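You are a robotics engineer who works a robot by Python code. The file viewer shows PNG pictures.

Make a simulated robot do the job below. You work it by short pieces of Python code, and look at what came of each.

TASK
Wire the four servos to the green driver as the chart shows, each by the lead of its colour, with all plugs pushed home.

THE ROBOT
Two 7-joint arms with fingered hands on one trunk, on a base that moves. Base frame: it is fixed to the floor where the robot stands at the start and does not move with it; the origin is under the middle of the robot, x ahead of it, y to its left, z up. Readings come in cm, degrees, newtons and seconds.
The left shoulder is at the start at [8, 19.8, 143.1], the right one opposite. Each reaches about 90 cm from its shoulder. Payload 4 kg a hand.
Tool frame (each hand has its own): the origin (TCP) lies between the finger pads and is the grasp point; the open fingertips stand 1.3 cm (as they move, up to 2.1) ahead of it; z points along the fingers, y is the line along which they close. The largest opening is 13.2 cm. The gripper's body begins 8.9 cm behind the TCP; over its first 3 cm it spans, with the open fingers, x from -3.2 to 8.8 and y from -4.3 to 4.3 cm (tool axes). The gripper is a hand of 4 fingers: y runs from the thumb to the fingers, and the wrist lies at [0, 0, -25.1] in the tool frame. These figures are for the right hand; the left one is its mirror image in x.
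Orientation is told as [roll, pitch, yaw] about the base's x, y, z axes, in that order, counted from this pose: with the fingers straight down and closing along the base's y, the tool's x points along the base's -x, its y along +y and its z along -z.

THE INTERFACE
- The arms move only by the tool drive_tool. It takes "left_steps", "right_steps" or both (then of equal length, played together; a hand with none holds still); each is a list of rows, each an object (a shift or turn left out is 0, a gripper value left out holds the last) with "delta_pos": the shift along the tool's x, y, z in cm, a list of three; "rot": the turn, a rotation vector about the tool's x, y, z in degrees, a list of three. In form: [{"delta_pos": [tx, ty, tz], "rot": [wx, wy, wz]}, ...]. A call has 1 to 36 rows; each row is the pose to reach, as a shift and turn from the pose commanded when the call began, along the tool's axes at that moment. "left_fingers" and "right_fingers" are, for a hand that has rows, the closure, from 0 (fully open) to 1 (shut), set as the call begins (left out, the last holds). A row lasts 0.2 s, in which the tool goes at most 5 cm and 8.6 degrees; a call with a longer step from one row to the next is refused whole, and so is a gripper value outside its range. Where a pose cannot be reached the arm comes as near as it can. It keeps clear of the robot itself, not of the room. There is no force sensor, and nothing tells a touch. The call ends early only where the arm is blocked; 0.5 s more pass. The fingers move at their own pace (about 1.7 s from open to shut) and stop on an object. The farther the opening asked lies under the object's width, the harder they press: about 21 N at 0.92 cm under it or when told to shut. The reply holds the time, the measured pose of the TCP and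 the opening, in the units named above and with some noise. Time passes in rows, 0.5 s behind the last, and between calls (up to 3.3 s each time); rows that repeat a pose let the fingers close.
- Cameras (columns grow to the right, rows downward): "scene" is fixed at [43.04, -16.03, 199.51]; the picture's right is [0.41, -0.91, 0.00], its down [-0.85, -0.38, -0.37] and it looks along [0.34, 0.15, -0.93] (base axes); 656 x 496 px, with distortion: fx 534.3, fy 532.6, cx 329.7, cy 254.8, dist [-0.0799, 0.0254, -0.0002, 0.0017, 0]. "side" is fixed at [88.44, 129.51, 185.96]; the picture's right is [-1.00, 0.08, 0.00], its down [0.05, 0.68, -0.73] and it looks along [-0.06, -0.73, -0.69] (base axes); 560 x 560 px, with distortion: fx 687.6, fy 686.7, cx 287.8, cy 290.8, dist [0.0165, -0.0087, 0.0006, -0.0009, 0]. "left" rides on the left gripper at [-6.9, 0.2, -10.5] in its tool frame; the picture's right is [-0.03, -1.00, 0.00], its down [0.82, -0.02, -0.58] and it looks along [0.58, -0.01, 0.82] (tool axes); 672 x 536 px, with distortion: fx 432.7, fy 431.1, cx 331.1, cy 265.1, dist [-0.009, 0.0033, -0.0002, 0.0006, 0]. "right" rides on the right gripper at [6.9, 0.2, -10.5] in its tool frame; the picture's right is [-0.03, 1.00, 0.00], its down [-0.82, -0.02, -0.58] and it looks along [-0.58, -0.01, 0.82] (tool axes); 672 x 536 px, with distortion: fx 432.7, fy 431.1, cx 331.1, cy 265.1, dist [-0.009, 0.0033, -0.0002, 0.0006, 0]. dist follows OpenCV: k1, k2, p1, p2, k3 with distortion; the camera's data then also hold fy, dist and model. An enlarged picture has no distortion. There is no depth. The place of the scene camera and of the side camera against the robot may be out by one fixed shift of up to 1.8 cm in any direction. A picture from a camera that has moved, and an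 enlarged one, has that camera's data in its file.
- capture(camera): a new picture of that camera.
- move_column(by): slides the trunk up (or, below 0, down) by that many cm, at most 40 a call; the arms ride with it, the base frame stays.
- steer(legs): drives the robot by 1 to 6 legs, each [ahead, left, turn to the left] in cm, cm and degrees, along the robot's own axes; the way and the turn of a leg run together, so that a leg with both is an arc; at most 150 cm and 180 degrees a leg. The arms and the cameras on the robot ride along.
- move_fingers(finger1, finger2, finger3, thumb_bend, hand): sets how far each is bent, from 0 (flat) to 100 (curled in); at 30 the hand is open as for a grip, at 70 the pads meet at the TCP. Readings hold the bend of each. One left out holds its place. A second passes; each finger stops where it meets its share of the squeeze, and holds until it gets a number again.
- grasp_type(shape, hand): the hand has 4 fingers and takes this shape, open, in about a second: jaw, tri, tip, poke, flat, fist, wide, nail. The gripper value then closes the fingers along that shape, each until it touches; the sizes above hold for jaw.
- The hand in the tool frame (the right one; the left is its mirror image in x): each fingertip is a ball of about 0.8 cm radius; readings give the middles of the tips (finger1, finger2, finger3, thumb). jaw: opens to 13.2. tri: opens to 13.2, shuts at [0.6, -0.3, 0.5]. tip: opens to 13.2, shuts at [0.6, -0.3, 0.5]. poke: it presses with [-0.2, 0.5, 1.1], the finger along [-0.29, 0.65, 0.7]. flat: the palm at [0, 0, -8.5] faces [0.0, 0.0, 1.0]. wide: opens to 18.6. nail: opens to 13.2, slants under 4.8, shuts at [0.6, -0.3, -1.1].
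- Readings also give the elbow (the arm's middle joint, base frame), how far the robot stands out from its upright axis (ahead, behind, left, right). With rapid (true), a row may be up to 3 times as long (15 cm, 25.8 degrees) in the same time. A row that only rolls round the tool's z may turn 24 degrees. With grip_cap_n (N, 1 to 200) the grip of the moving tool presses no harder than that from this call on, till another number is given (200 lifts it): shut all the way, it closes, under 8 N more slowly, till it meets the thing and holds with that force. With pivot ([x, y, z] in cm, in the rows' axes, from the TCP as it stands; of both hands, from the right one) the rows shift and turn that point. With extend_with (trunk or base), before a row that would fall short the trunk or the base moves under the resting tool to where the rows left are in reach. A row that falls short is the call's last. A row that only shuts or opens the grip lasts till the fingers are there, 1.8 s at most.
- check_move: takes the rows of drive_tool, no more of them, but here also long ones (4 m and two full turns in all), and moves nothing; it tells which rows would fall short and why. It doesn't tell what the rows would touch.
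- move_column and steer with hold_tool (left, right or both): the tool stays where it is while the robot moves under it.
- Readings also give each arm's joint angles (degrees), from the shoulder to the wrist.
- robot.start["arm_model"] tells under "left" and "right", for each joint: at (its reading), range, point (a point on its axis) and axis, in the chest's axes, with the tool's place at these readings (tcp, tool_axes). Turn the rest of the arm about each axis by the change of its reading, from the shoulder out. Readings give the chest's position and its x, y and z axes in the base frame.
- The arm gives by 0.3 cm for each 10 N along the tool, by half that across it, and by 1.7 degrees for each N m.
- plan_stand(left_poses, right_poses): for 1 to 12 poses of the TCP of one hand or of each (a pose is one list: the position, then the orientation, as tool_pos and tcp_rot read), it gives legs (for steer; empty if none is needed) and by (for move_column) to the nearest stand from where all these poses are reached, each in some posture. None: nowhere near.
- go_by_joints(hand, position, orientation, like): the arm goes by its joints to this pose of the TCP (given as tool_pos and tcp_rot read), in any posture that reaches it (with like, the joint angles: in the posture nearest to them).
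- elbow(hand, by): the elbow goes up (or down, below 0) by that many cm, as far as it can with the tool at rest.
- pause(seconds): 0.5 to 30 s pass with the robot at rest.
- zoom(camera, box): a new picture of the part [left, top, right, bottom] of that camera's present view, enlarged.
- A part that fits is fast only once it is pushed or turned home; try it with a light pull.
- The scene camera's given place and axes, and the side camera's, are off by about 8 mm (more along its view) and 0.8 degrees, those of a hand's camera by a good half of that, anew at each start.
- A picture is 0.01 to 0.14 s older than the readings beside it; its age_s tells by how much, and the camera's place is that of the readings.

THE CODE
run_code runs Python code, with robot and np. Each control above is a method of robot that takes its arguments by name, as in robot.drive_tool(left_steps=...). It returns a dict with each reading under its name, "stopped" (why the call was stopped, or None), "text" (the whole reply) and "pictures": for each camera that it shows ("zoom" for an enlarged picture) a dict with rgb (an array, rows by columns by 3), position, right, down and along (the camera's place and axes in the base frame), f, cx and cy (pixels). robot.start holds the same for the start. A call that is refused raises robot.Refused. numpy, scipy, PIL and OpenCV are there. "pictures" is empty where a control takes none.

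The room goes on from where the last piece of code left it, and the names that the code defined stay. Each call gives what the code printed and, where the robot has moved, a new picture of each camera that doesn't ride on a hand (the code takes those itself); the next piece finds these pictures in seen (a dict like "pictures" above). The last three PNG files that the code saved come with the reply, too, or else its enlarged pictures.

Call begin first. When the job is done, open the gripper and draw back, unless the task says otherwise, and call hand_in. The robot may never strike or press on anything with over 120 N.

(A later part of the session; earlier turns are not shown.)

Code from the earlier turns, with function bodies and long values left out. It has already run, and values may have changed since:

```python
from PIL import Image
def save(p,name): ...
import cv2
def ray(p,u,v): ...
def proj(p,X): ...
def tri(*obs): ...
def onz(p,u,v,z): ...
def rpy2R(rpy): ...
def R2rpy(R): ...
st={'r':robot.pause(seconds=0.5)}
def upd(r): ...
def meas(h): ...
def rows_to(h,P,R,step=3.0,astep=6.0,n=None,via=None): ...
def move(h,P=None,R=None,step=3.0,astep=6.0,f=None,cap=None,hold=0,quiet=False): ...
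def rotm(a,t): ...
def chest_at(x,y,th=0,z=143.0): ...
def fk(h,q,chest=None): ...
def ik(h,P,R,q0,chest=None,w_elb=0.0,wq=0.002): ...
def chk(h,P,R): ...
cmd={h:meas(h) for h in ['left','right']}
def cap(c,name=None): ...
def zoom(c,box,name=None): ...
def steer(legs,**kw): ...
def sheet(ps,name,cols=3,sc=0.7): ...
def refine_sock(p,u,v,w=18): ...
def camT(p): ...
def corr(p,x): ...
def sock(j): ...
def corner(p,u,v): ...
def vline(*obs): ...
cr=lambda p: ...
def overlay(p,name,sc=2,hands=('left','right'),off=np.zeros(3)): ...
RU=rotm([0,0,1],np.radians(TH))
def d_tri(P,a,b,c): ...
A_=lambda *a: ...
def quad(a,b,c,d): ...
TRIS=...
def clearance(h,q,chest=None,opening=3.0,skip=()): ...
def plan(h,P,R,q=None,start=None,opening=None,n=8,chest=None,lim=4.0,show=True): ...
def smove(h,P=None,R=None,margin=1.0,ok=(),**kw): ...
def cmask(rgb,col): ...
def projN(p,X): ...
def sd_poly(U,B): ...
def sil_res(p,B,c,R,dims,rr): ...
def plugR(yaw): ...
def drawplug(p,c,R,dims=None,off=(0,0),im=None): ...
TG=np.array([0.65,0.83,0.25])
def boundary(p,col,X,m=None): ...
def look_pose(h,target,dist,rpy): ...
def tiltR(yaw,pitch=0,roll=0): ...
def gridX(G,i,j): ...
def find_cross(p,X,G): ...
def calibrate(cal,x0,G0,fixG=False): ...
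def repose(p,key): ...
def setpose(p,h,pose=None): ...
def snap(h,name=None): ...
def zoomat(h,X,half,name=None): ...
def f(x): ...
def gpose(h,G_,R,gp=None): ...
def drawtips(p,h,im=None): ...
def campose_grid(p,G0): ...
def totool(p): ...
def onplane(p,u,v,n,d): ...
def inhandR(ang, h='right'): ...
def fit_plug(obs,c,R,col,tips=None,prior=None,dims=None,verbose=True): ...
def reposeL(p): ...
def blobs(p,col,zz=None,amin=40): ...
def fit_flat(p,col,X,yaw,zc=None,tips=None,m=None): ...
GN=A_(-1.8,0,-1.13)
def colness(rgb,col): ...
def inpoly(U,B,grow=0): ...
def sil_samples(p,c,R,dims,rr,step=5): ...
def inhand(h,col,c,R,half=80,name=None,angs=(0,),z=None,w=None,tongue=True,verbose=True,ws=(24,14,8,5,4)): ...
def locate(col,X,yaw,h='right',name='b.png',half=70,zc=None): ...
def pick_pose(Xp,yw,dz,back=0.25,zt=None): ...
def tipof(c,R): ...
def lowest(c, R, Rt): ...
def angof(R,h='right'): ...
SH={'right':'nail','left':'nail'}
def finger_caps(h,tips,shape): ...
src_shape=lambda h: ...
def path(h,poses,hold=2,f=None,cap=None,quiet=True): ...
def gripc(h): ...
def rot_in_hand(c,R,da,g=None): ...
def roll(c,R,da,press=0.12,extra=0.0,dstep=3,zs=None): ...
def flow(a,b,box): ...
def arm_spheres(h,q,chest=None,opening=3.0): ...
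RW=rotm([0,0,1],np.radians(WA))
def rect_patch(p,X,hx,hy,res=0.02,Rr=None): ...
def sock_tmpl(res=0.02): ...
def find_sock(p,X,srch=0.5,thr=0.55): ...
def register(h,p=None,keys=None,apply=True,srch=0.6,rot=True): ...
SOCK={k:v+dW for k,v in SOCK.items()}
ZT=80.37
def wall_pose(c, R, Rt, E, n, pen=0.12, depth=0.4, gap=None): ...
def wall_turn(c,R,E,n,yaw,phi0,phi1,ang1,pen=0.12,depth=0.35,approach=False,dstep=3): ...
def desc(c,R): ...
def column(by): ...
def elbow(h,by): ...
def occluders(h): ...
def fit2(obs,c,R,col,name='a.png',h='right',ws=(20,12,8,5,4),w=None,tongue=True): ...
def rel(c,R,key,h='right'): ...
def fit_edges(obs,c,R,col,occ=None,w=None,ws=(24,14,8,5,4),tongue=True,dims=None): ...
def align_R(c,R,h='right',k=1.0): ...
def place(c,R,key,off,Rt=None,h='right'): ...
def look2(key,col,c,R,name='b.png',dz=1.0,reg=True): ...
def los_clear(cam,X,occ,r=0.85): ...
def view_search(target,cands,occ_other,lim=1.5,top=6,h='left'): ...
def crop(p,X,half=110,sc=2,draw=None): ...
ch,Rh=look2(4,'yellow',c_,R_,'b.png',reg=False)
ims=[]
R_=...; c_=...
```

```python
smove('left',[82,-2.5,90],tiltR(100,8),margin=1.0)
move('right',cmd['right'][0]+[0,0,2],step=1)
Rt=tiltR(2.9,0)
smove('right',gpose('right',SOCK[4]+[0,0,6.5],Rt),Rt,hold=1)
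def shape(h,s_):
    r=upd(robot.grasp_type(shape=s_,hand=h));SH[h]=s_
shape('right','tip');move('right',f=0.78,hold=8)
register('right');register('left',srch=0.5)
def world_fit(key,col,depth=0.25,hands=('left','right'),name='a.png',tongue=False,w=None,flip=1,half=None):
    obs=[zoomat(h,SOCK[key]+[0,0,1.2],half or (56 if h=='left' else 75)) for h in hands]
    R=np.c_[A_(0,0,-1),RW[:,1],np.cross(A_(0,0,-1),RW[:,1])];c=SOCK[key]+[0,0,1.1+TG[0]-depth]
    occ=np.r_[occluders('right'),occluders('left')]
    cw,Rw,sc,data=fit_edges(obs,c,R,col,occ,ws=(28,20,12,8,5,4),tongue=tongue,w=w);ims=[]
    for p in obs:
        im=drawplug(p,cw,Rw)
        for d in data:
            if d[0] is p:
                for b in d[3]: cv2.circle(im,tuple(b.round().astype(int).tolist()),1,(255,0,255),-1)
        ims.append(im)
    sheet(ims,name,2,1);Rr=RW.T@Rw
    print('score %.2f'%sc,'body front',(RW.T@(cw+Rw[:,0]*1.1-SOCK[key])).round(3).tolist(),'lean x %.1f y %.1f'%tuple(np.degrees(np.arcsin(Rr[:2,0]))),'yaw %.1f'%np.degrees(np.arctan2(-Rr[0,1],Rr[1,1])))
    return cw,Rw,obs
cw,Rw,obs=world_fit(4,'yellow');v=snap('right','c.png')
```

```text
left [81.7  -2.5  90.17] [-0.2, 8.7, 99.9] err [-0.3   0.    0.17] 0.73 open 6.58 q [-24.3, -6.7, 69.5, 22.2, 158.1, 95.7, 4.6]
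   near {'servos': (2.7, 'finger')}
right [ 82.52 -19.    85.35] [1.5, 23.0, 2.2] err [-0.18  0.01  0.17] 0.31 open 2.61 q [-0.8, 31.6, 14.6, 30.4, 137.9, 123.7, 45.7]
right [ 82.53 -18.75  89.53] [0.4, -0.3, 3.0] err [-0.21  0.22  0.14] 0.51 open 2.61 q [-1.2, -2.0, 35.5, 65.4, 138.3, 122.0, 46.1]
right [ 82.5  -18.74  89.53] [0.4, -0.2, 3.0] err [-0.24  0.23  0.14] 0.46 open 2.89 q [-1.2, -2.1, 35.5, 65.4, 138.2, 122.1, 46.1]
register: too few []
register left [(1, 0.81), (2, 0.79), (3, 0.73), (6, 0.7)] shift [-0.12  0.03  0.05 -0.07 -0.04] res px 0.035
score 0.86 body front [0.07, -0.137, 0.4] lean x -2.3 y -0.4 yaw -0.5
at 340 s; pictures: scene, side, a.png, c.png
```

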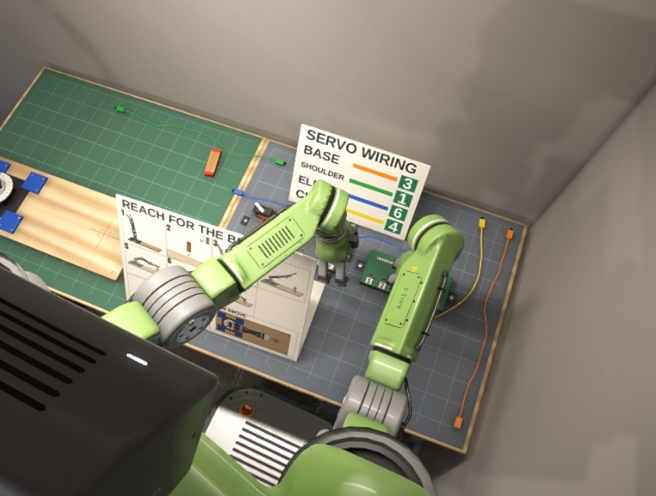

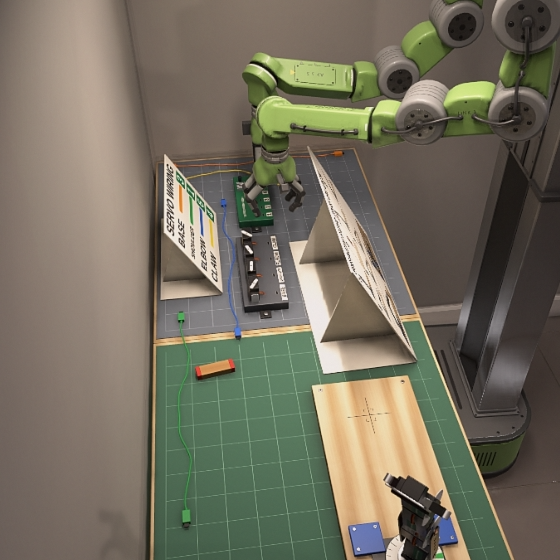

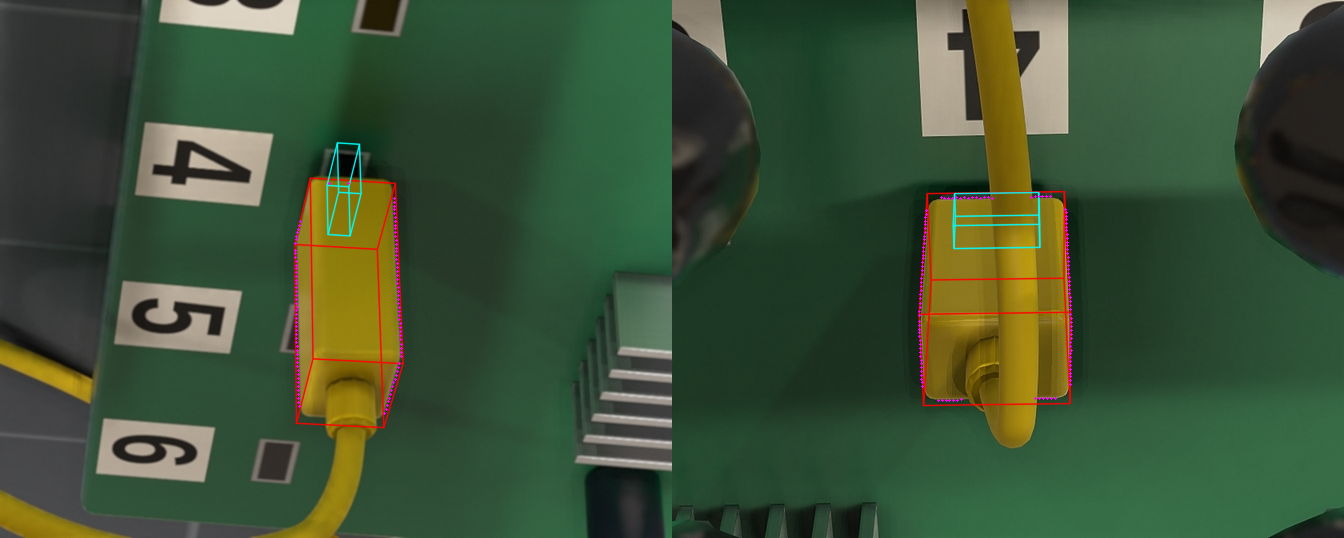

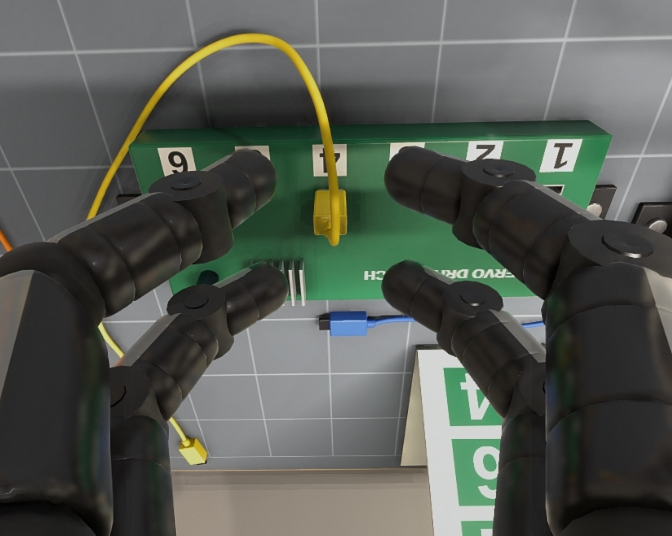

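```python
GT=A_(-1.8,0,0.5)
move('right',gpose('right',SOCK[4]+[0.1,0,3.5],Rt,GT),Rt,hold=2,step=1.5,f=0.84)
register('right');cw,Rw,obs=world_fit(4,'yellow',hands=('right',),w=(30,30,30,.3,.3,.3))
Gc=SOCK[4]+[0.1,0,0.4+1.55]
move('right',gpose('right',Gc,Rt,GT),Rt,hold=2,step=0.8)
register('right')
move('right',gpose('right',Gc,Rt,GT),Rt,hold=8,f=0.98,cap=200);print(st['r']['right_fingertips'])
t,_=cmd['right'];ch=Rt.T@(SOCK[4]+[0.08,0,1.5]-t);Rh=Rt.T@Rw
ch,Rh,im,z=inhand('right','yellow',ch,Rh,tongue=False);rel(ch,Rh,4);ims=[im]
for k in range(5):
    move('right',cmd['right'][0]-[0.02,0,0.15],hold=2,quiet=True)
    x_=register('right',apply=False,srch=0.5)
    c_,R_,im,z=inhand('right','yellow',ch,Rh,tongue=False);rel(c_,R_,4);ims.append(im)
sheet(ims,'a.png',3,0.66);zl=zoomat('left',SOCK[4]+[0,0,1],56,'b.png')
```

```text
right [ 82.65 -18.81  86.5 ] [0.4, -0.2, 3.0] err [-0.19  0.16  0.11] 0.46 open 2.1 q [-1.2, 0.3, 30.7, 63.3, 142.1, 115.2, 49.9]
register: too few [(3, array([ 0.02, -0.15]))]
score 0.91 body front [0.015, -0.115, 0.47] lean x -1.2 y -0.4 yaw -0.4
right [ 82.61 -18.82  85.09] [0.1, -0.4, 2.9] err [-0.23  0.15  0.25] 0.41 open 2.13 q [-1.4, 1.2, 28.4, 62.2, 143.6, 111.6, 52.0]
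register right [(3, 0.85), (5, 0.66)] shift [-0.12  0.04  0.1  -0.03  0.04] res px 0.0325
right [ 82.75 -18.82  84.71] [0.1, -0.3, 2.9] err [-0.09  0.15 -0.13] 0.32 open 0.78 q [-1.3, 1.7, 28.1, 61.8, 143.8, 111.2, 52.1]
[[1.85, 0.26, 0.18], [-1.69, 1.22, 0.47], [-1.82, -1.16, 0.54], [1.81, -0.76, 0.28]]
score 0.84 rel grip [ 0.26  0.01 -0.11] centre [-1.64  0.04  0.76] ang 89.9 side -0.3 twist 0.0 tip [-1.64  0.03  2.51]
tip-socket [-0.056, 0.021, -0.061] lean x 0.1 y -0.3 yaw 0.0
register: too few []
score 0.81 rel grip [ 0.13  0.09 -0.17] centre [-1.61  0.02  0.68] ang 91.1 side -0.7 twist -0.2 tip [-1.58  0.    2.43]
tip-socket [-0.145, -0.0, -0.127] lean x -1.1 y -0.7 yaw -0.2
register: too few []
score 0.81 rel grip [ 0.11  0.09 -0.17] centre [-1.61  0.03  0.66] ang 91.3 side -1.1 twist -0.1 tip [-1.57 -0.01  2.4 ]
tip-socket [-0.166, -0.011, -0.254] lean x -1.3 y -1.1 yaw -0.1
register: too few []
score 0.81 rel grip [ 0.08  0.08 -0.15] centre [-1.63  0.02  0.63] ang 91.3 side -0.9 twist -0.2 tip [-1.59 -0.01  2.38]
tip-socket [-0.172, -0.008, -0.376] lean x -1.3 y -0.9 yaw -0.2
register: too few []
score 0.81 rel grip [ 0.05  0.08 -0.17] centre [-1.61  0.02  0.59] ang 92.3 side -0.8 twist -0.1 tip [-1.54 -0.    2.33]
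tip-socket [-0.238, -0.006, -0.485] lean x -2.3 y -0.8 yaw -0.1
register: too few []
score 0.82 rel grip [ 0.03  0.08 -0.17] centre [-1.61  0.02  0.57] ang 93.0 side -1.0 twist -0.1 tip [-1.52 -0.01  2.32]
tip-socket [-0.278, -0.007, -0.618] lean x -3.0 y -1.0 yaw -0.0
at 348 s; pictures: scene, side, a.png, b.png
```

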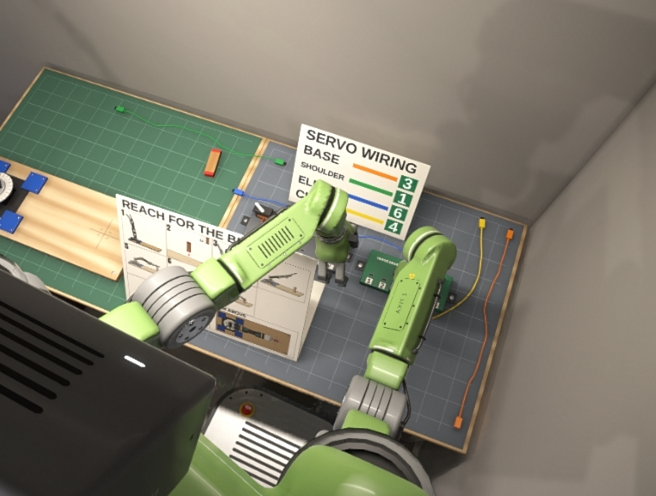

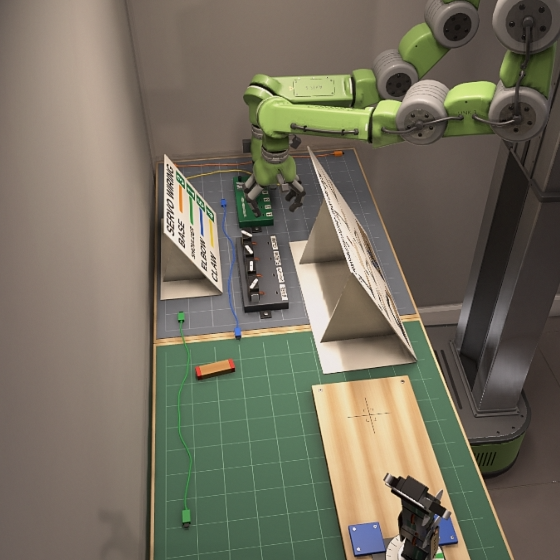

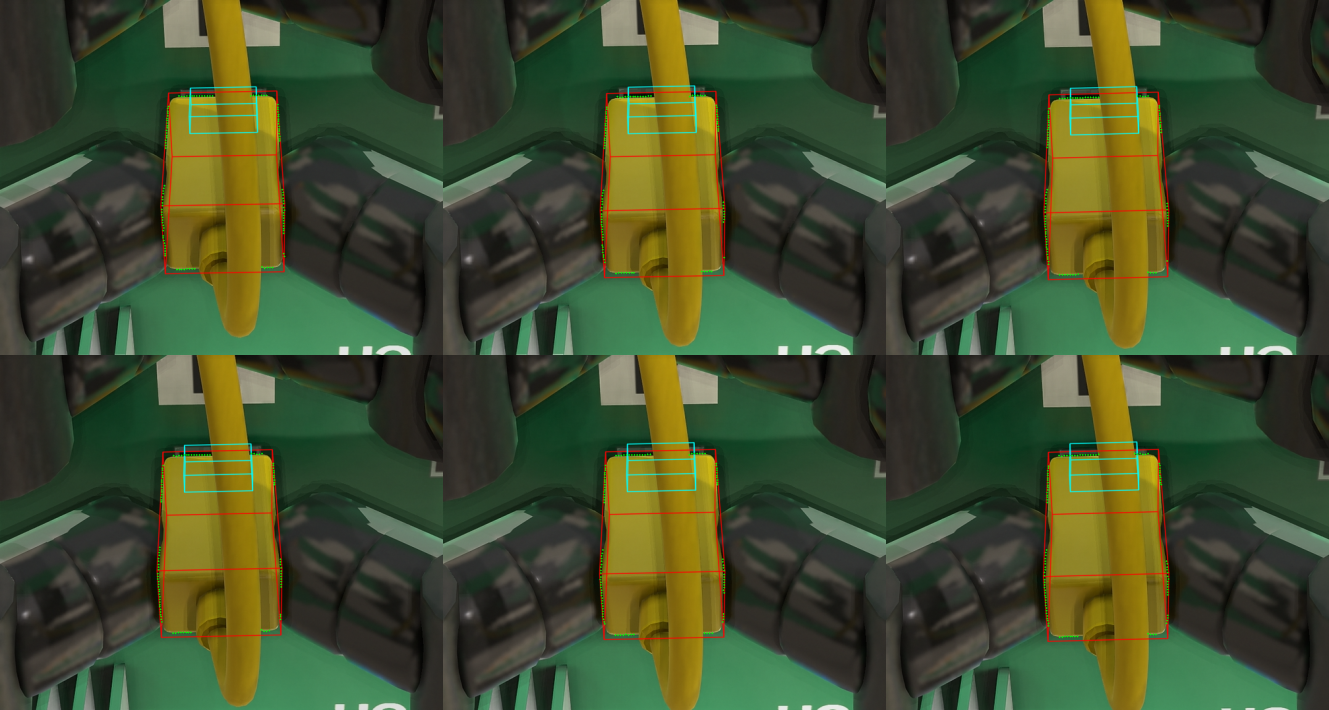

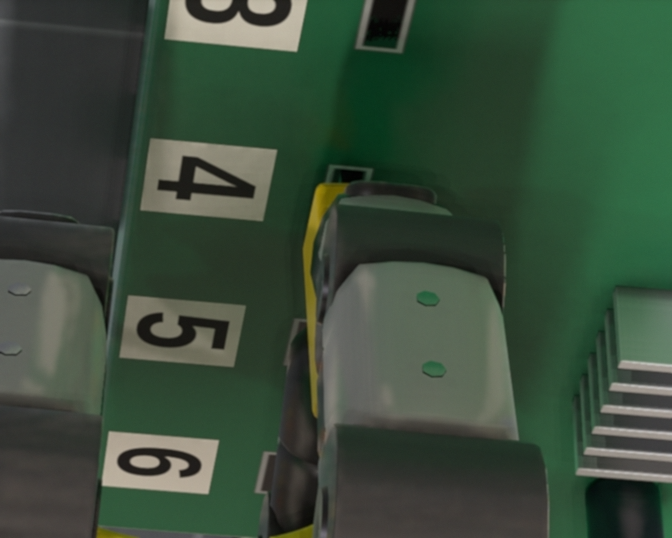

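```python
ims=[crop(zl,SOCK[4],70,3)]
for k in range(5):
    r=move('right',cmd['right'][0]-[0.01,0,0.12],hold=2)
    c_,R_,im,z=inhand('right','yellow',ch,Rh,tongue=False)
    zl=zoomat('left',SOCK[4]+[0,0,1],56);ims.append(crop(zl,SOCK[4],70,3))
sheet(ims,'a.png',3,1)
```

```text
right [ 82.73 -18.79  84.27] [0.0, -0.6, 3.0] err [0.   0.18 0.3 ] 0.61 open 0.82 q [-1.3, 2.1, 27.1, 61.4, 144.8, 109.4, 53.0]
score 0.81 rel grip [ 0.05  0.09 -0.17] centre [-1.61  0.03  0.59] ang 92.5 side -0.9 twist -0.1 tip [-1.54 -0.    2.34]
right [ 82.71 -18.79  84.24] [0.0, -0.7, 3.0] err [-0.01  0.18  0.39] 0.71 open 0.82 q [-1.3, 2.1, 27.0, 61.5, 144.8, 109.2, 53.1]
score 0.82 rel grip [ 0.04  0.08 -0.17] centre [-1.62  0.02  0.58] ang 91.8 side -0.7 twist 0.0 tip [-1.56  0.    2.33]
right [ 82.8  -18.96  84.21] [0.0, -0.8, 3.0] err [0.09 0.01 0.48] 0.81 open 0.83 q [-1.3, 2.2, 26.9, 61.4, 145.0, 108.9, 53.2]
score 0.83 rel grip [ 0.01  0.08 -0.17] centre [-1.61  0.02  0.55] ang 92.7 side -0.5 twist 0.0 tip [-1.53  0.    2.3 ]
right [ 82.83 -18.94  84.17] [0.0, -0.9, 3.0] err [0.13 0.03 0.56] 0.91 open 0.8 q [-1.3, 2.3, 26.8, 61.4, 145.1, 108.7, 53.4]
score 0.82 rel grip [-0.03  0.07 -0.19] centre [-1.6   0.01  0.51] ang 93.7 side -0.4 twist 0.2 tip [-1.49 -0.01  2.25]
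right [ 82.58 -18.88  84.22] [0.0, -0.9, 3.0] err [-0.11  0.09  0.73] 0.91 open 0.87 q [-1.3, 2.2, 26.7, 61.4, 145.2, 108.6, 53.4]
score 0.83 rel grip [ 0.06  0.03 -0.18] centre [-1.61 -0.    0.48] ang 92.9 side -0.3 twist -0.0 tip [-1.52 -0.01  2.23]
at 352 s; pictures: scene, side, a.png
```

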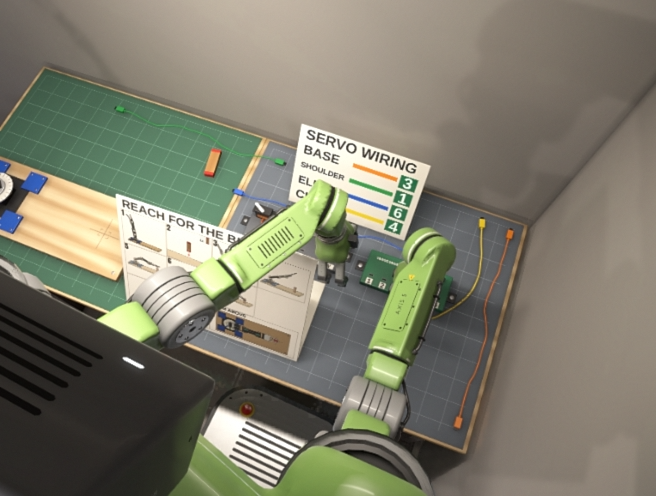

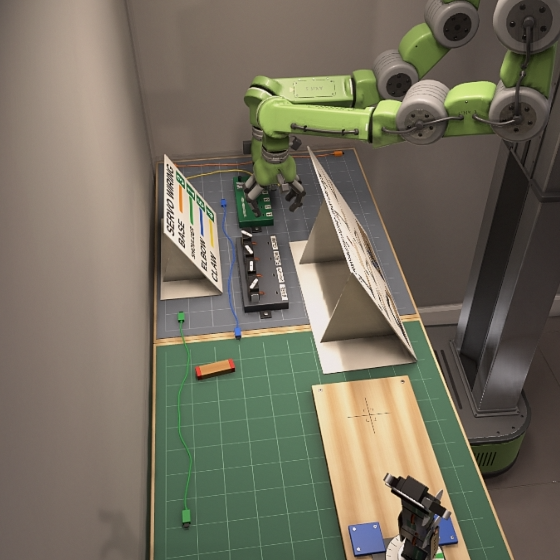

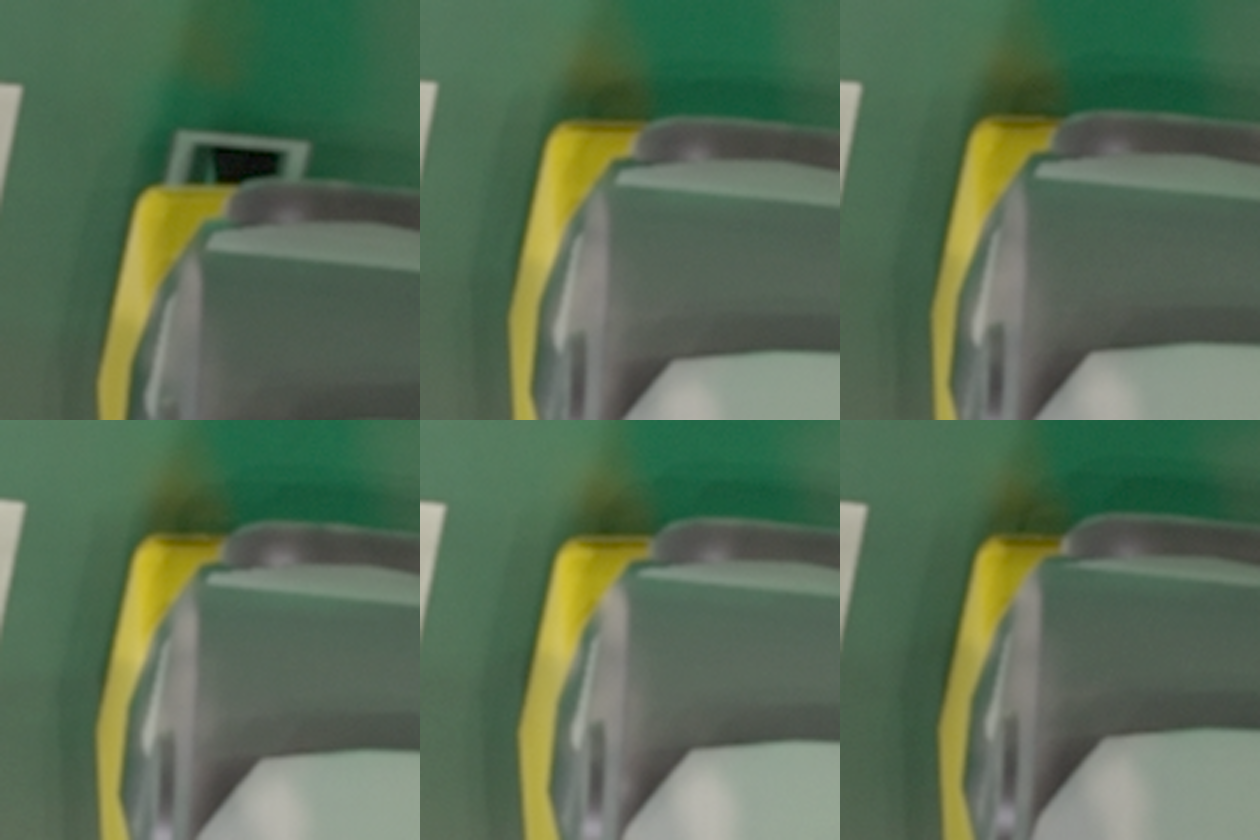

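```python
move('right',cmd['right'][0]+[0,0,0.7],hold=2)
move('right',cmd['right'][0]+[0,0,0.2],hold=2)
zl=zoomat('left',SOCK[4]+[0,0,1],56);ims=[crop(zl,SOCK[4],70,3)]
move('right',cmd['right'][0]-[0,0,0.15],hold=1)
move('right',f=0.72,hold=5)
move('right',cmd['right'][0]+[0,0,2],step=1,hold=2)
register('right');register('left',srch=0.3)
cw,Rw,obs=world_fit(4,'yellow',depth=0.65);save({'rgb':ims[0]},'b.png');v=snap('right','c.png')
```

```text
right [ 82.57 -18.77  84.34] [0.0, -0.4, 2.9] err [-0.12  0.2   0.15] 0.4 open 0.8 q [-1.3, 1.9, 27.2, 61.6, 144.5, 109.8, 52.8]
right [ 82.57 -19.04  84.39] [0.0, -0.2, 2.9] err [-0.12 -0.07  0.  ] 0.2 open 0.78 q [-1.4, 1.7, 27.5, 61.7, 144.3, 110.3, 52.7]
right [ 82.6  -19.04  84.34] [0.0, -0.3, 3.0] err [-0.09 -0.07  0.1 ] 0.32 open 0.78 q [-1.4, 1.9, 27.3, 61.6, 144.4, 110.0, 52.8]
right [ 82.51 -18.96  84.36] [0.0, -0.3, 2.9] err [-0.18  0.01  0.12] 0.3 open 3.85 q [-1.4, 1.9, 27.3, 61.6, 144.5, 109.9, 52.8]
right [ 82.56 -18.95  86.4 ] [0.1, -0.3, 3.0] err [-0.13  0.02  0.16] 0.33 open 3.85 q [-1.3, 0.3, 30.2, 63.5, 142.1, 114.6, 50.3]
register right [(3, 0.94), (5, 0.93)] shift [ 0.02 -0.05 -0.04 -0.02  0.03] res px 0.0225
register left [(1, 0.81), (2, 0.75), (3, 0.74), (6, 0.55)] shift [ 0.02  0.01  0.04 -0.13 -0.05] res px 0.2
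score 0.87 body front [0.002, 0.022, -0.008] lean x 1.4 y 0.0 yaw -0.1
at 357 s; pictures: scene, side, a.png, b.png, c.png
```

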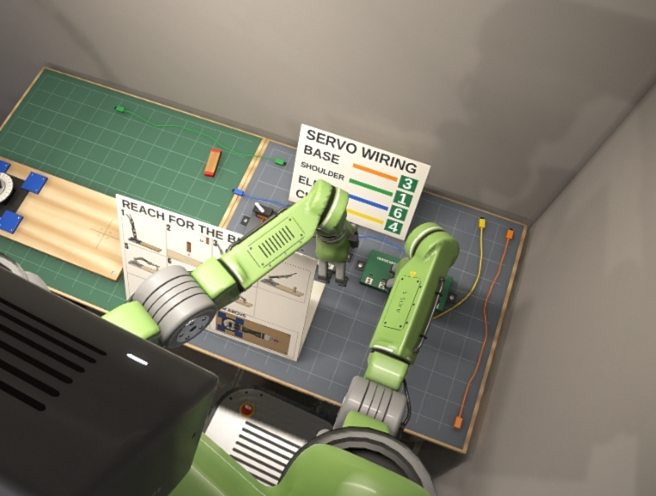

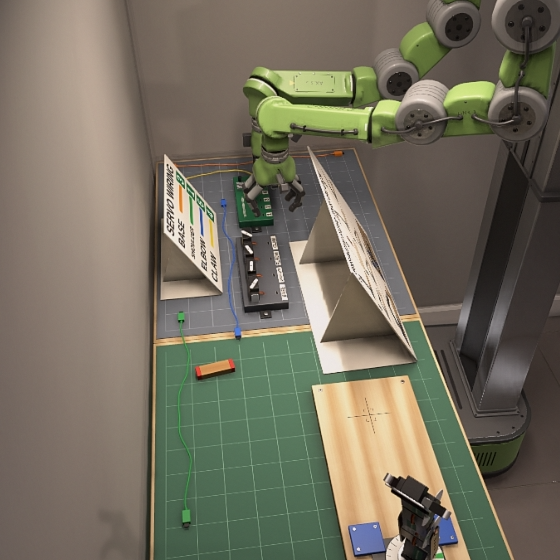

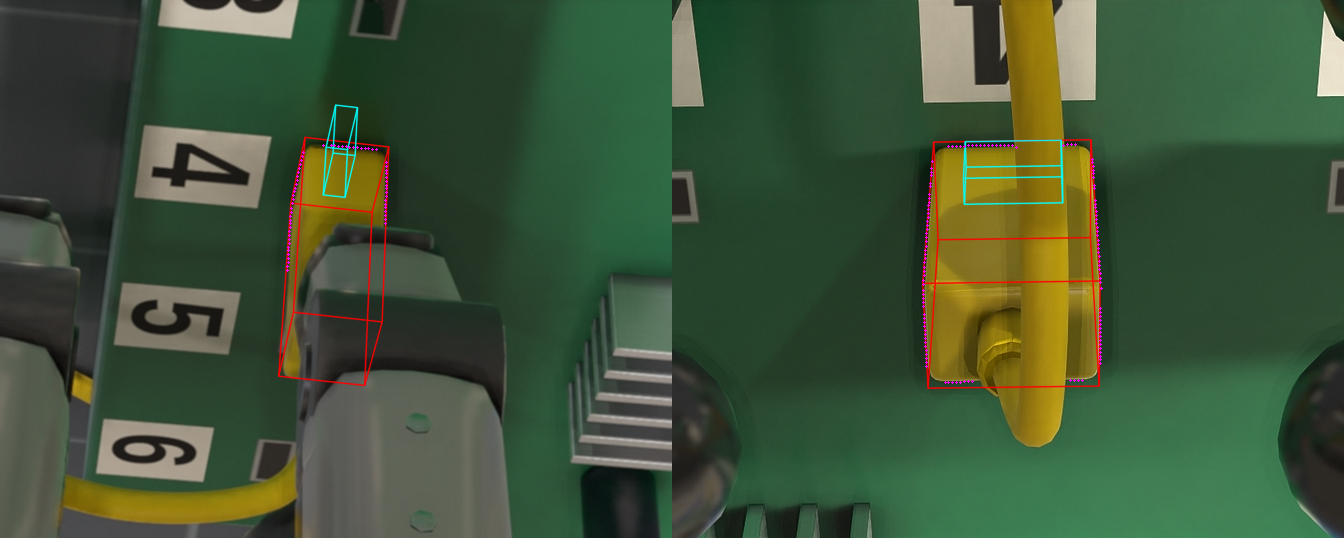

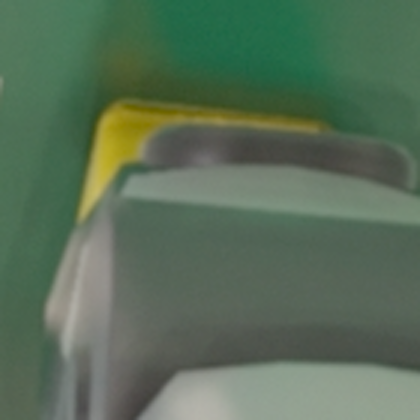

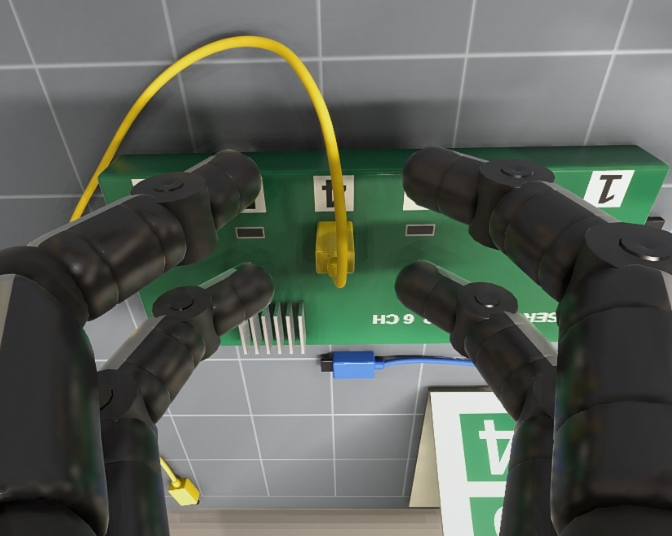

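```python
smove('right',cmd['right'][0]+[0,0,8],step=2,ok=('driver','sink'))
vr=snap('right');register('right',vr)
smove('left',[85,1,97],tiltR(110,0),f=0.2)
smove('left',[86,6,98],tiltR(150,-5),hold=3);pl=[snap('left')]
smove('left',[87,14,98],tiltR(183,-10),hold=3);pl.append(snap('left'))
smove('left',[86,22,96],tiltR(120,0),hold=3);pl.append(snap('left'))
for i,p in enumerate(pl): Image.fromarray(cv2.resize(p['rgb'],None,fx=1.5,fy=1.5,interpolation=cv2.INTER_CUBIC)).save('abc'[i]+'.png')
```

```text
right [ 82.65 -19.05  94.23] [0.1, -0.3, 3.0] err [-0.06 -0.03  0.03] 0.33 open 3.85 q [-1.2, -4.0, 42.4, 67.0, 131.1, 132.8, 39.2]
register right [(1, 0.91), (2, 0.59), (3, 0.93), (5, 0.93)] shift [ 0.09 -0.08 -0.08 -0.01  0.04] res px 0.1675
left [84.77  1.07 97.05] [-0.1, 0.3, 110.2] err [-0.23  0.07  0.05] 0.37 open 10.2 q [-22.5, 1.0, 73.6, 18.1, 143.3, 112.6, 5.9]
left [85.65  6.1  98.15] [-0.3, -4.8, 150.4] err [-0.35  0.1   0.15] 0.52 open 10.21 q [-17.2, 5.5, 69.2, 19.5, 136.4, 122.4, 35.3]
left [86.47 14.05 98.1 ] [0.2, -9.7, -176.7] err [-0.53  0.05  0.1 ] 0.49 open 10.21 q [-5.8, 10.9, 63.6, 18.5, 136.0, 128.3, 53.7]
left [85.56 22.22 95.97] [-0.1, -0.1, 120.1] err [-0.44  0.22 -0.03] 0.17 open 10.21 q [3.1, -7.2, 77.6, 21.4, 143.6, 111.7, -9.3]
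at 367 s; pictures: scene, side, a.png, b.png, c.png
```

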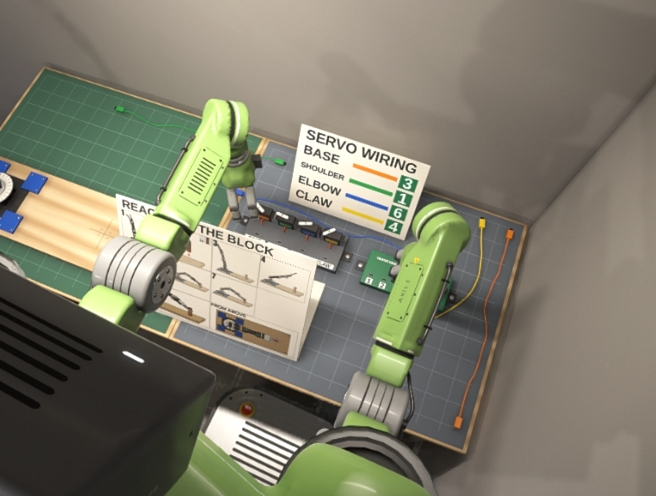

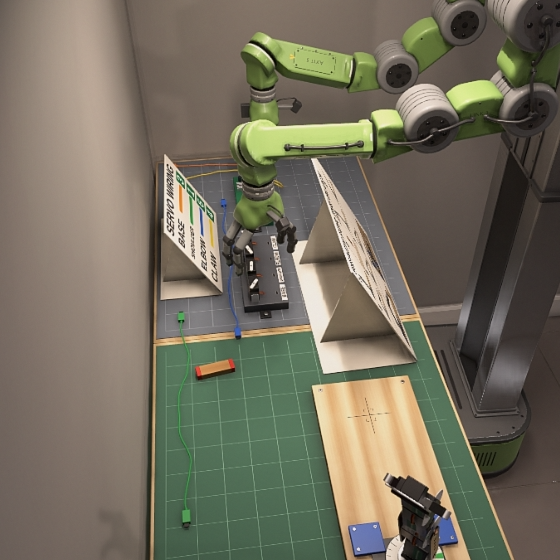

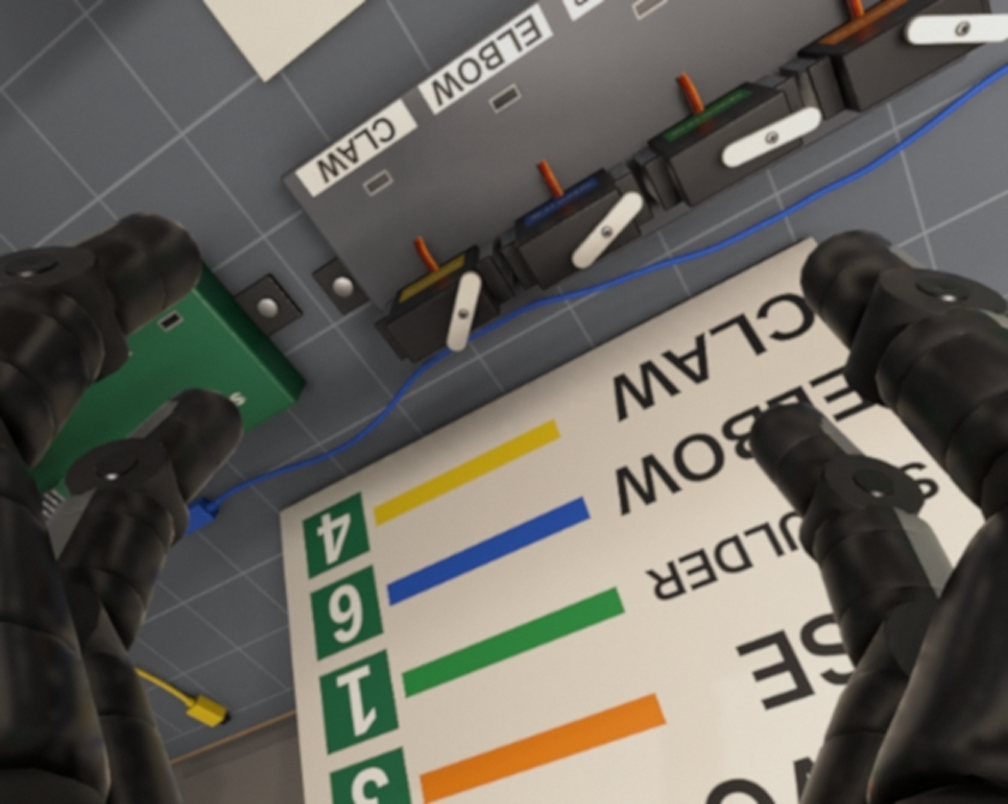

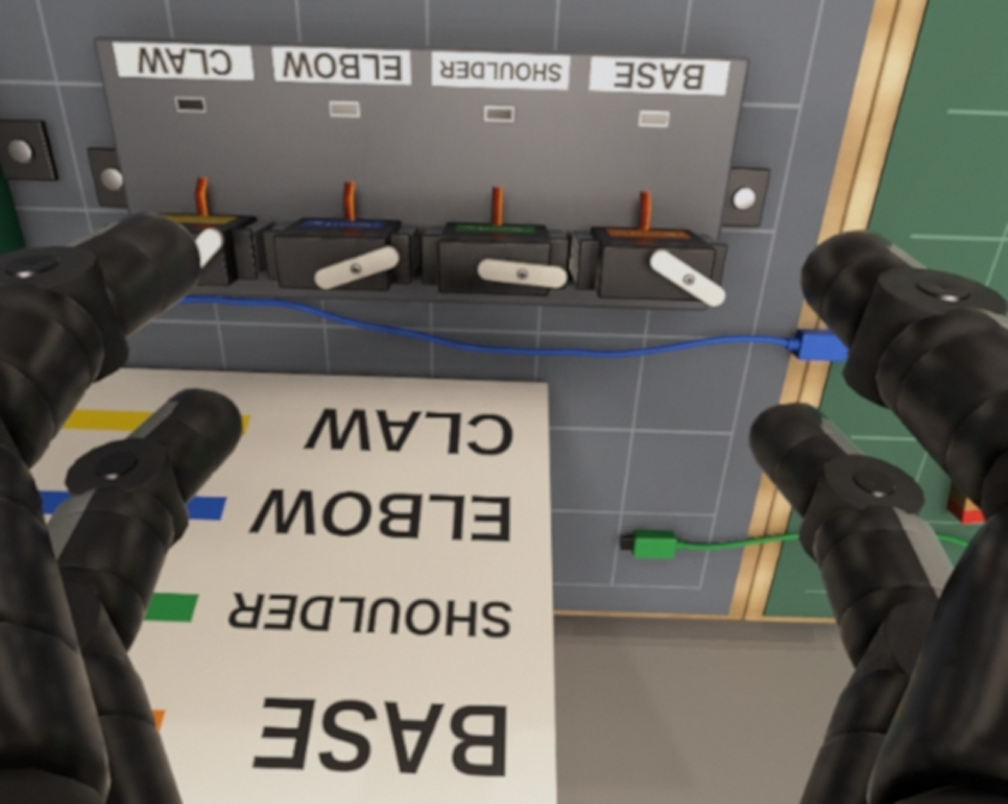

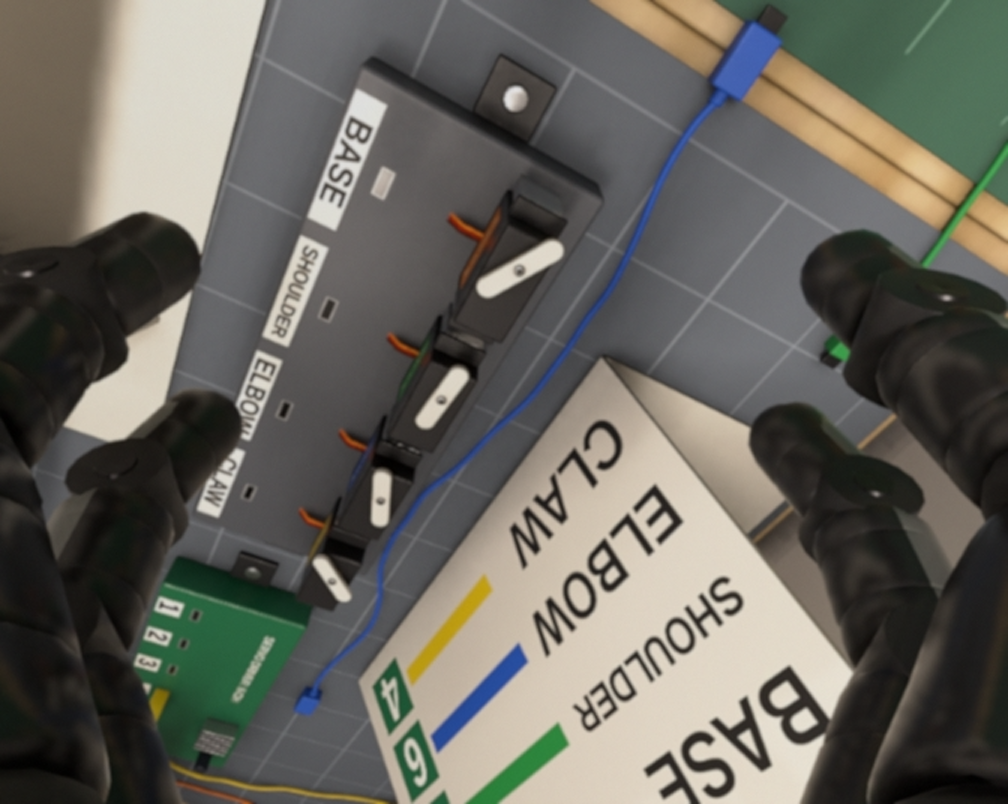

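```python
def T3(*uvs):
    ob=[(p,(uv[0]+.5)/1.5-.5,(uv[1]+.5)/1.5-.5) for p,uv in zip(pl,uvs) if uv is not None];return tri(*ob)
for k,u in {'CLAW':[(377,183),(190,104),(248,492)],'ELBOW':[(505,98),(344,109),(285,410)],'SHOULDER':[(650,7),(499,114),(328,309)],'BASE':[None,(654,119),(383,183)],
'hornB':[(962,28),(688,278),(519,270)],'hornS':[(771,137),(522,273),(441,400)],'hornE':[(606,231),(355,268),(380,500)],'hornC':[(463,313),None,(332,581)],'hornC tip':[(471,274),(214,232),(319,558)],'hornB tip':[(910,31),(653,255),(480,292)],
'servoS topfront':[(664,153),(440,238),(404,400)],'plate FL':[None,(746,60),(361,68)],'plate FR':[(284,179),(97,39),None],'s1':[(170,320),None,(195,614)],'wire':[(683,76),(498,189),(389,337)],'blue':[None,(822,346),(745,58)]}.items(): print(k,*T3(*u))
print(onz(pl[1],654/1.5,545/1.5,80.84),SOCK[1])
```

```text
CLAW [83.52  1.96 82.53] [0.11 0.14 0.04]
ELBOW [83.27  7.75 82.52] [0.08 0.1  0.03]
SHOULDER [83.02 13.53 82.52] [0.14 0.13 0.08]
BASE [82.69 19.4  82.87] [0.04 0.04]
hornB [87.62 20.54 86.75] [0.08 0.1  0.06]
hornS [87.9  14.74 86.76] [0.08 0.1  0.04]
hornE [88.18  8.94 86.73] [0.07 0.09 0.03]
hornC [88.46  3.11 86.74] [0.02 0.02]
hornC tip [87.36  4.12 86.59] [0.05 0.07 0.05]
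hornB tip [86.96 19.2  86.71] [0.08 0.08 0.06]
servoS topfront [87.48 11.83 83.75] [0.09 0.13 0.12]
plate FL [80.49 22.37 82.8 ] [0.06 0.06]
plate FR [81.62 -1.73 81.2 ] [0.07 0.07]
s1 [84.06 -9.45 82.41] [0.03 0.03]
wire [85.66 13.72 82.65] [0.09 0.12 0.05]
blue [91.54 29.15 81.13] [0.13 0.13]
[103.71  23.64  80.84] [84.05 -9.29 82.39]
at 367 s; pictures: none, as the robot has not moved
```

```python
SOCK.update({k:A_(83.52,1.96,82.39)+RW[:,1]*5.8*i for i,k in enumerate(['CLAW','ELBOW','SHOULDER','BASE'])})
O_=SOCK[1]
BOX={'servos':(A_(3.8,8.3,-2),A_(6.5,32,4.5)),'plate':(A_(-2.4,7.8,-2),A_(6.8,32.2,0)),'driver':(A_(-2.35,-18,-2),A_(6.05,1.9,0)),'sink':(A_(3.5,-17.3,-2),A_(6,-10.7,1.5)),'model':(A_(-26,82,-2),A_(6,112,30)),'block':(A_(9.5,45,-2),A_(19,52,0))}
def clearance(h,q,chest=None,opening=3.0,skip=()):
    sp=arm_spheres(h,q,chest,opening);P=np.array([s_[0] for s_ in sp]);r_=np.array([s_[1] for s_ in sp]);nm=[s_[2] for s_ in sp];out={}
    for k,ts in TRIS.items(): out[k]=np.min([d_tri(P,*t) for t in ts],0)-r_
    L=(P-O_)@RW
    for k,(lo,hi) in BOX.items(): out[k]=np.linalg.norm(np.maximum(0,np.maximum(lo-L,L-hi)),axis=1)-r_
    Q=(P-A_(111.3,-40.3,0))@RU
    out['back']=-Q[:,0]-r_;out['rwall']=Q[:,1]-r_
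    out['table']=np.hypot(np.maximum(0,P[:,2]-80.3),np.maximum(0,-Q[:,0]-55.5))-r_
    return {k:(float(v.min()),nm[v.argmin()]) for k,v in out.items() if k not in skip}
BIAS=A_(-0.15,0.03,0.08)
def steer(legs,**kw):
    r=upd(robot.steer(legs=legs,**kw));r=upd(robot.pause(seconds=2.0))
    for h in ['left','right']: m=meas(h);cmd[h]=(m[0]-BIAS,m[1])
    print('base',r['robot x, y, heading'],'L',r['left_tool_pos'],'R',r['right_tool_pos'],r['right_tcp_rot'],'chest',r['chest position'])
    return r
# grid model in the world frame
vr=snap('right');print(campose_grid(vr,np.r_[78.83,-19.62,ZT,2.9,5,5]))
smove('left',[86,26,112],tiltR(100,0),f=0.6)
smove('left',[78,42,114],tiltR(90,0))
smove('right',[76,-26,100],tiltR(10,0),f=0.6)
shape('right','nail');move('right',f=0.6,hold=3)
steer([[14,0,0]])
v=snap('right','a.png');print(blobs(v,'yellow'))
```

```text
(array([-0.15,  0.02,  0.19]), 12)
left [ 85.53  26.05 111.99] [-0.3, 0.3, 100.0] err [-0.47  0.05 -0.01] 0.42 open 5.28 q [8.2, -2.5, 91.1, 24.7, 119.9, 148.3, -58.5]
left [ 77.46  42.06 113.98] [-0.4, 0.3, 90.1] err [-0.54  0.06 -0.02] 0.51 open 5.21 q [31.2, -7.6, 96.6, 28.4, 109.5, 160.5, -101.8]
right [ 75.78 -25.93 100.14] [0.1, -0.2, 9.7] err [-0.22  0.07  0.14] 0.37 open 5.3 q [9.7, -25.4, 67.8, 70.9, 119.1, 149.1, 9.5]
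right [ 75.8  -25.92 100.12] [0.1, -0.2, 9.7] err [-0.2   0.08  0.12] 0.37 open 5.21 q [9.7, -25.3, 67.7, 70.9, 119.1, 149.1, 9.5]
base [45.84, -0.15, -0.2] L [91.57, 42.05, 113.99] R [89.98, -25.87, 100.22] [0.1, -0.2, 9.7] chest [46.32, 0.08, 141.73]
[(array([ 84.78, -18.6 ,  80.84]), 171)]
at 381 s; pictures: scene, side, a.png
```

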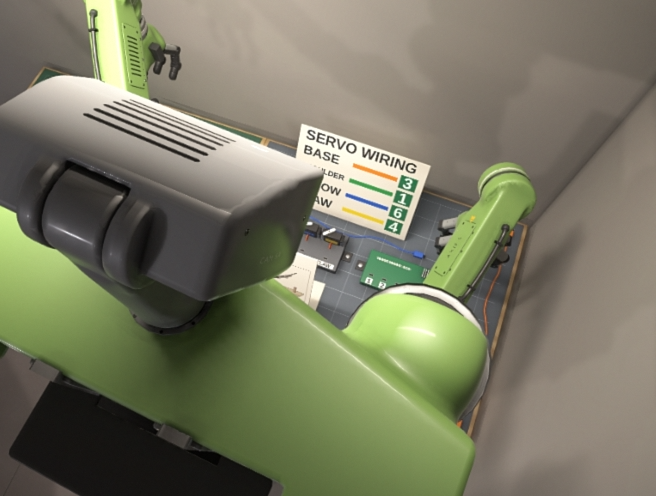

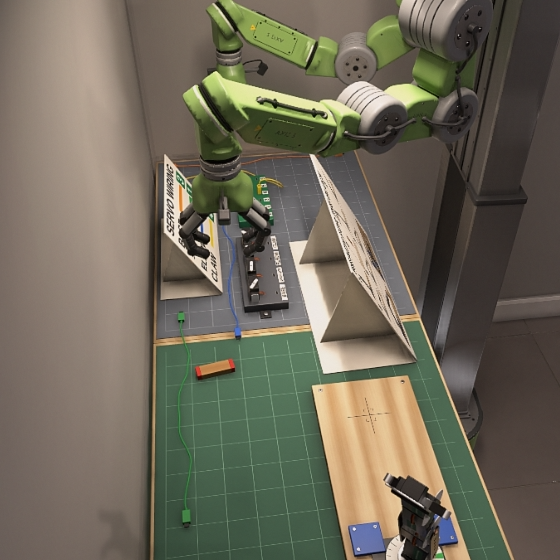

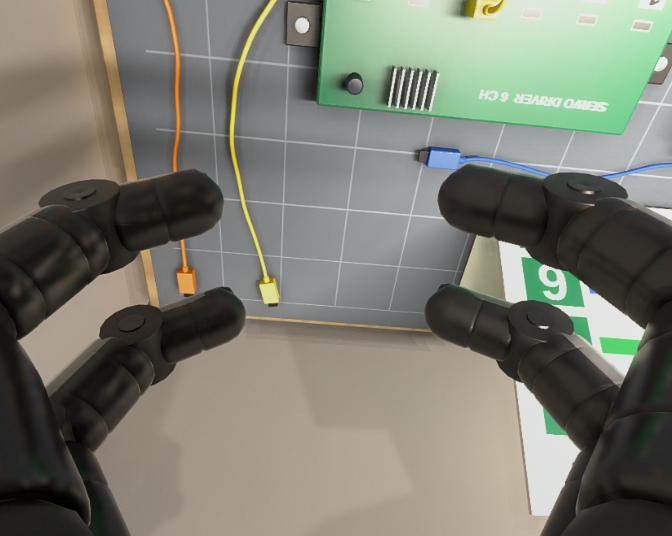

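```python
ZT=80.2;GW=np.r_[78.98,-19.64,ZT,2.9,5,5]
def reg_grid(h,p=None,apply=True):
    if p is None:p=snap(h)
    d,n=campose_grid(p,GW);print('grid',d,n)
    if d is not None and apply and np.linalg.norm(d)<0.9: cmd[h]=(cmd[h][0]+d,cmd[h][1])
    return d
reg_grid('right',v)
X=onz(v,269,291,ZT+.47);print(X,onz(v,265,255,80.4),onz(v,186,280,ZT+.47),onz(v,330,327,ZT),onz(v,150,305,ZT))
column(st['r']['trunk travel left (down, up)'][1]*0)  if False else None
smove('right',gpose('right',[X[0]-3,X[1],88],tiltR(20),GN),tiltR(20),hold=3)
v=snap('right','a.png');reg_grid('right',v)
Xp,yw=locate('yellow',X,25)
```

```text
grid [-0.12 -0.17 -0.14] 15
[108.2  -28.95  80.67] [104.58 -29.54  80.4 ] [108.05 -36.16  80.67] [112.15 -22.95  80.2 ] [111.91 -39.76  80.2 ]
right [103.52 -29.31  86.83] [0.0, 0.1, 20.2] err [ 0.01  0.25 -0.04] 0.22 open 5.21 q [10.9, 19.0, 25.2, 45.0, 145.4, 108.1, 24.3]
   near {'back': (2.3, 'box')}
grid [ 0.1  -0.01  0.03] 5
flat fit [107.91 -29.09  15.34] med 1.11
at 383 s; pictures: scene, side, a.png, b.png
```

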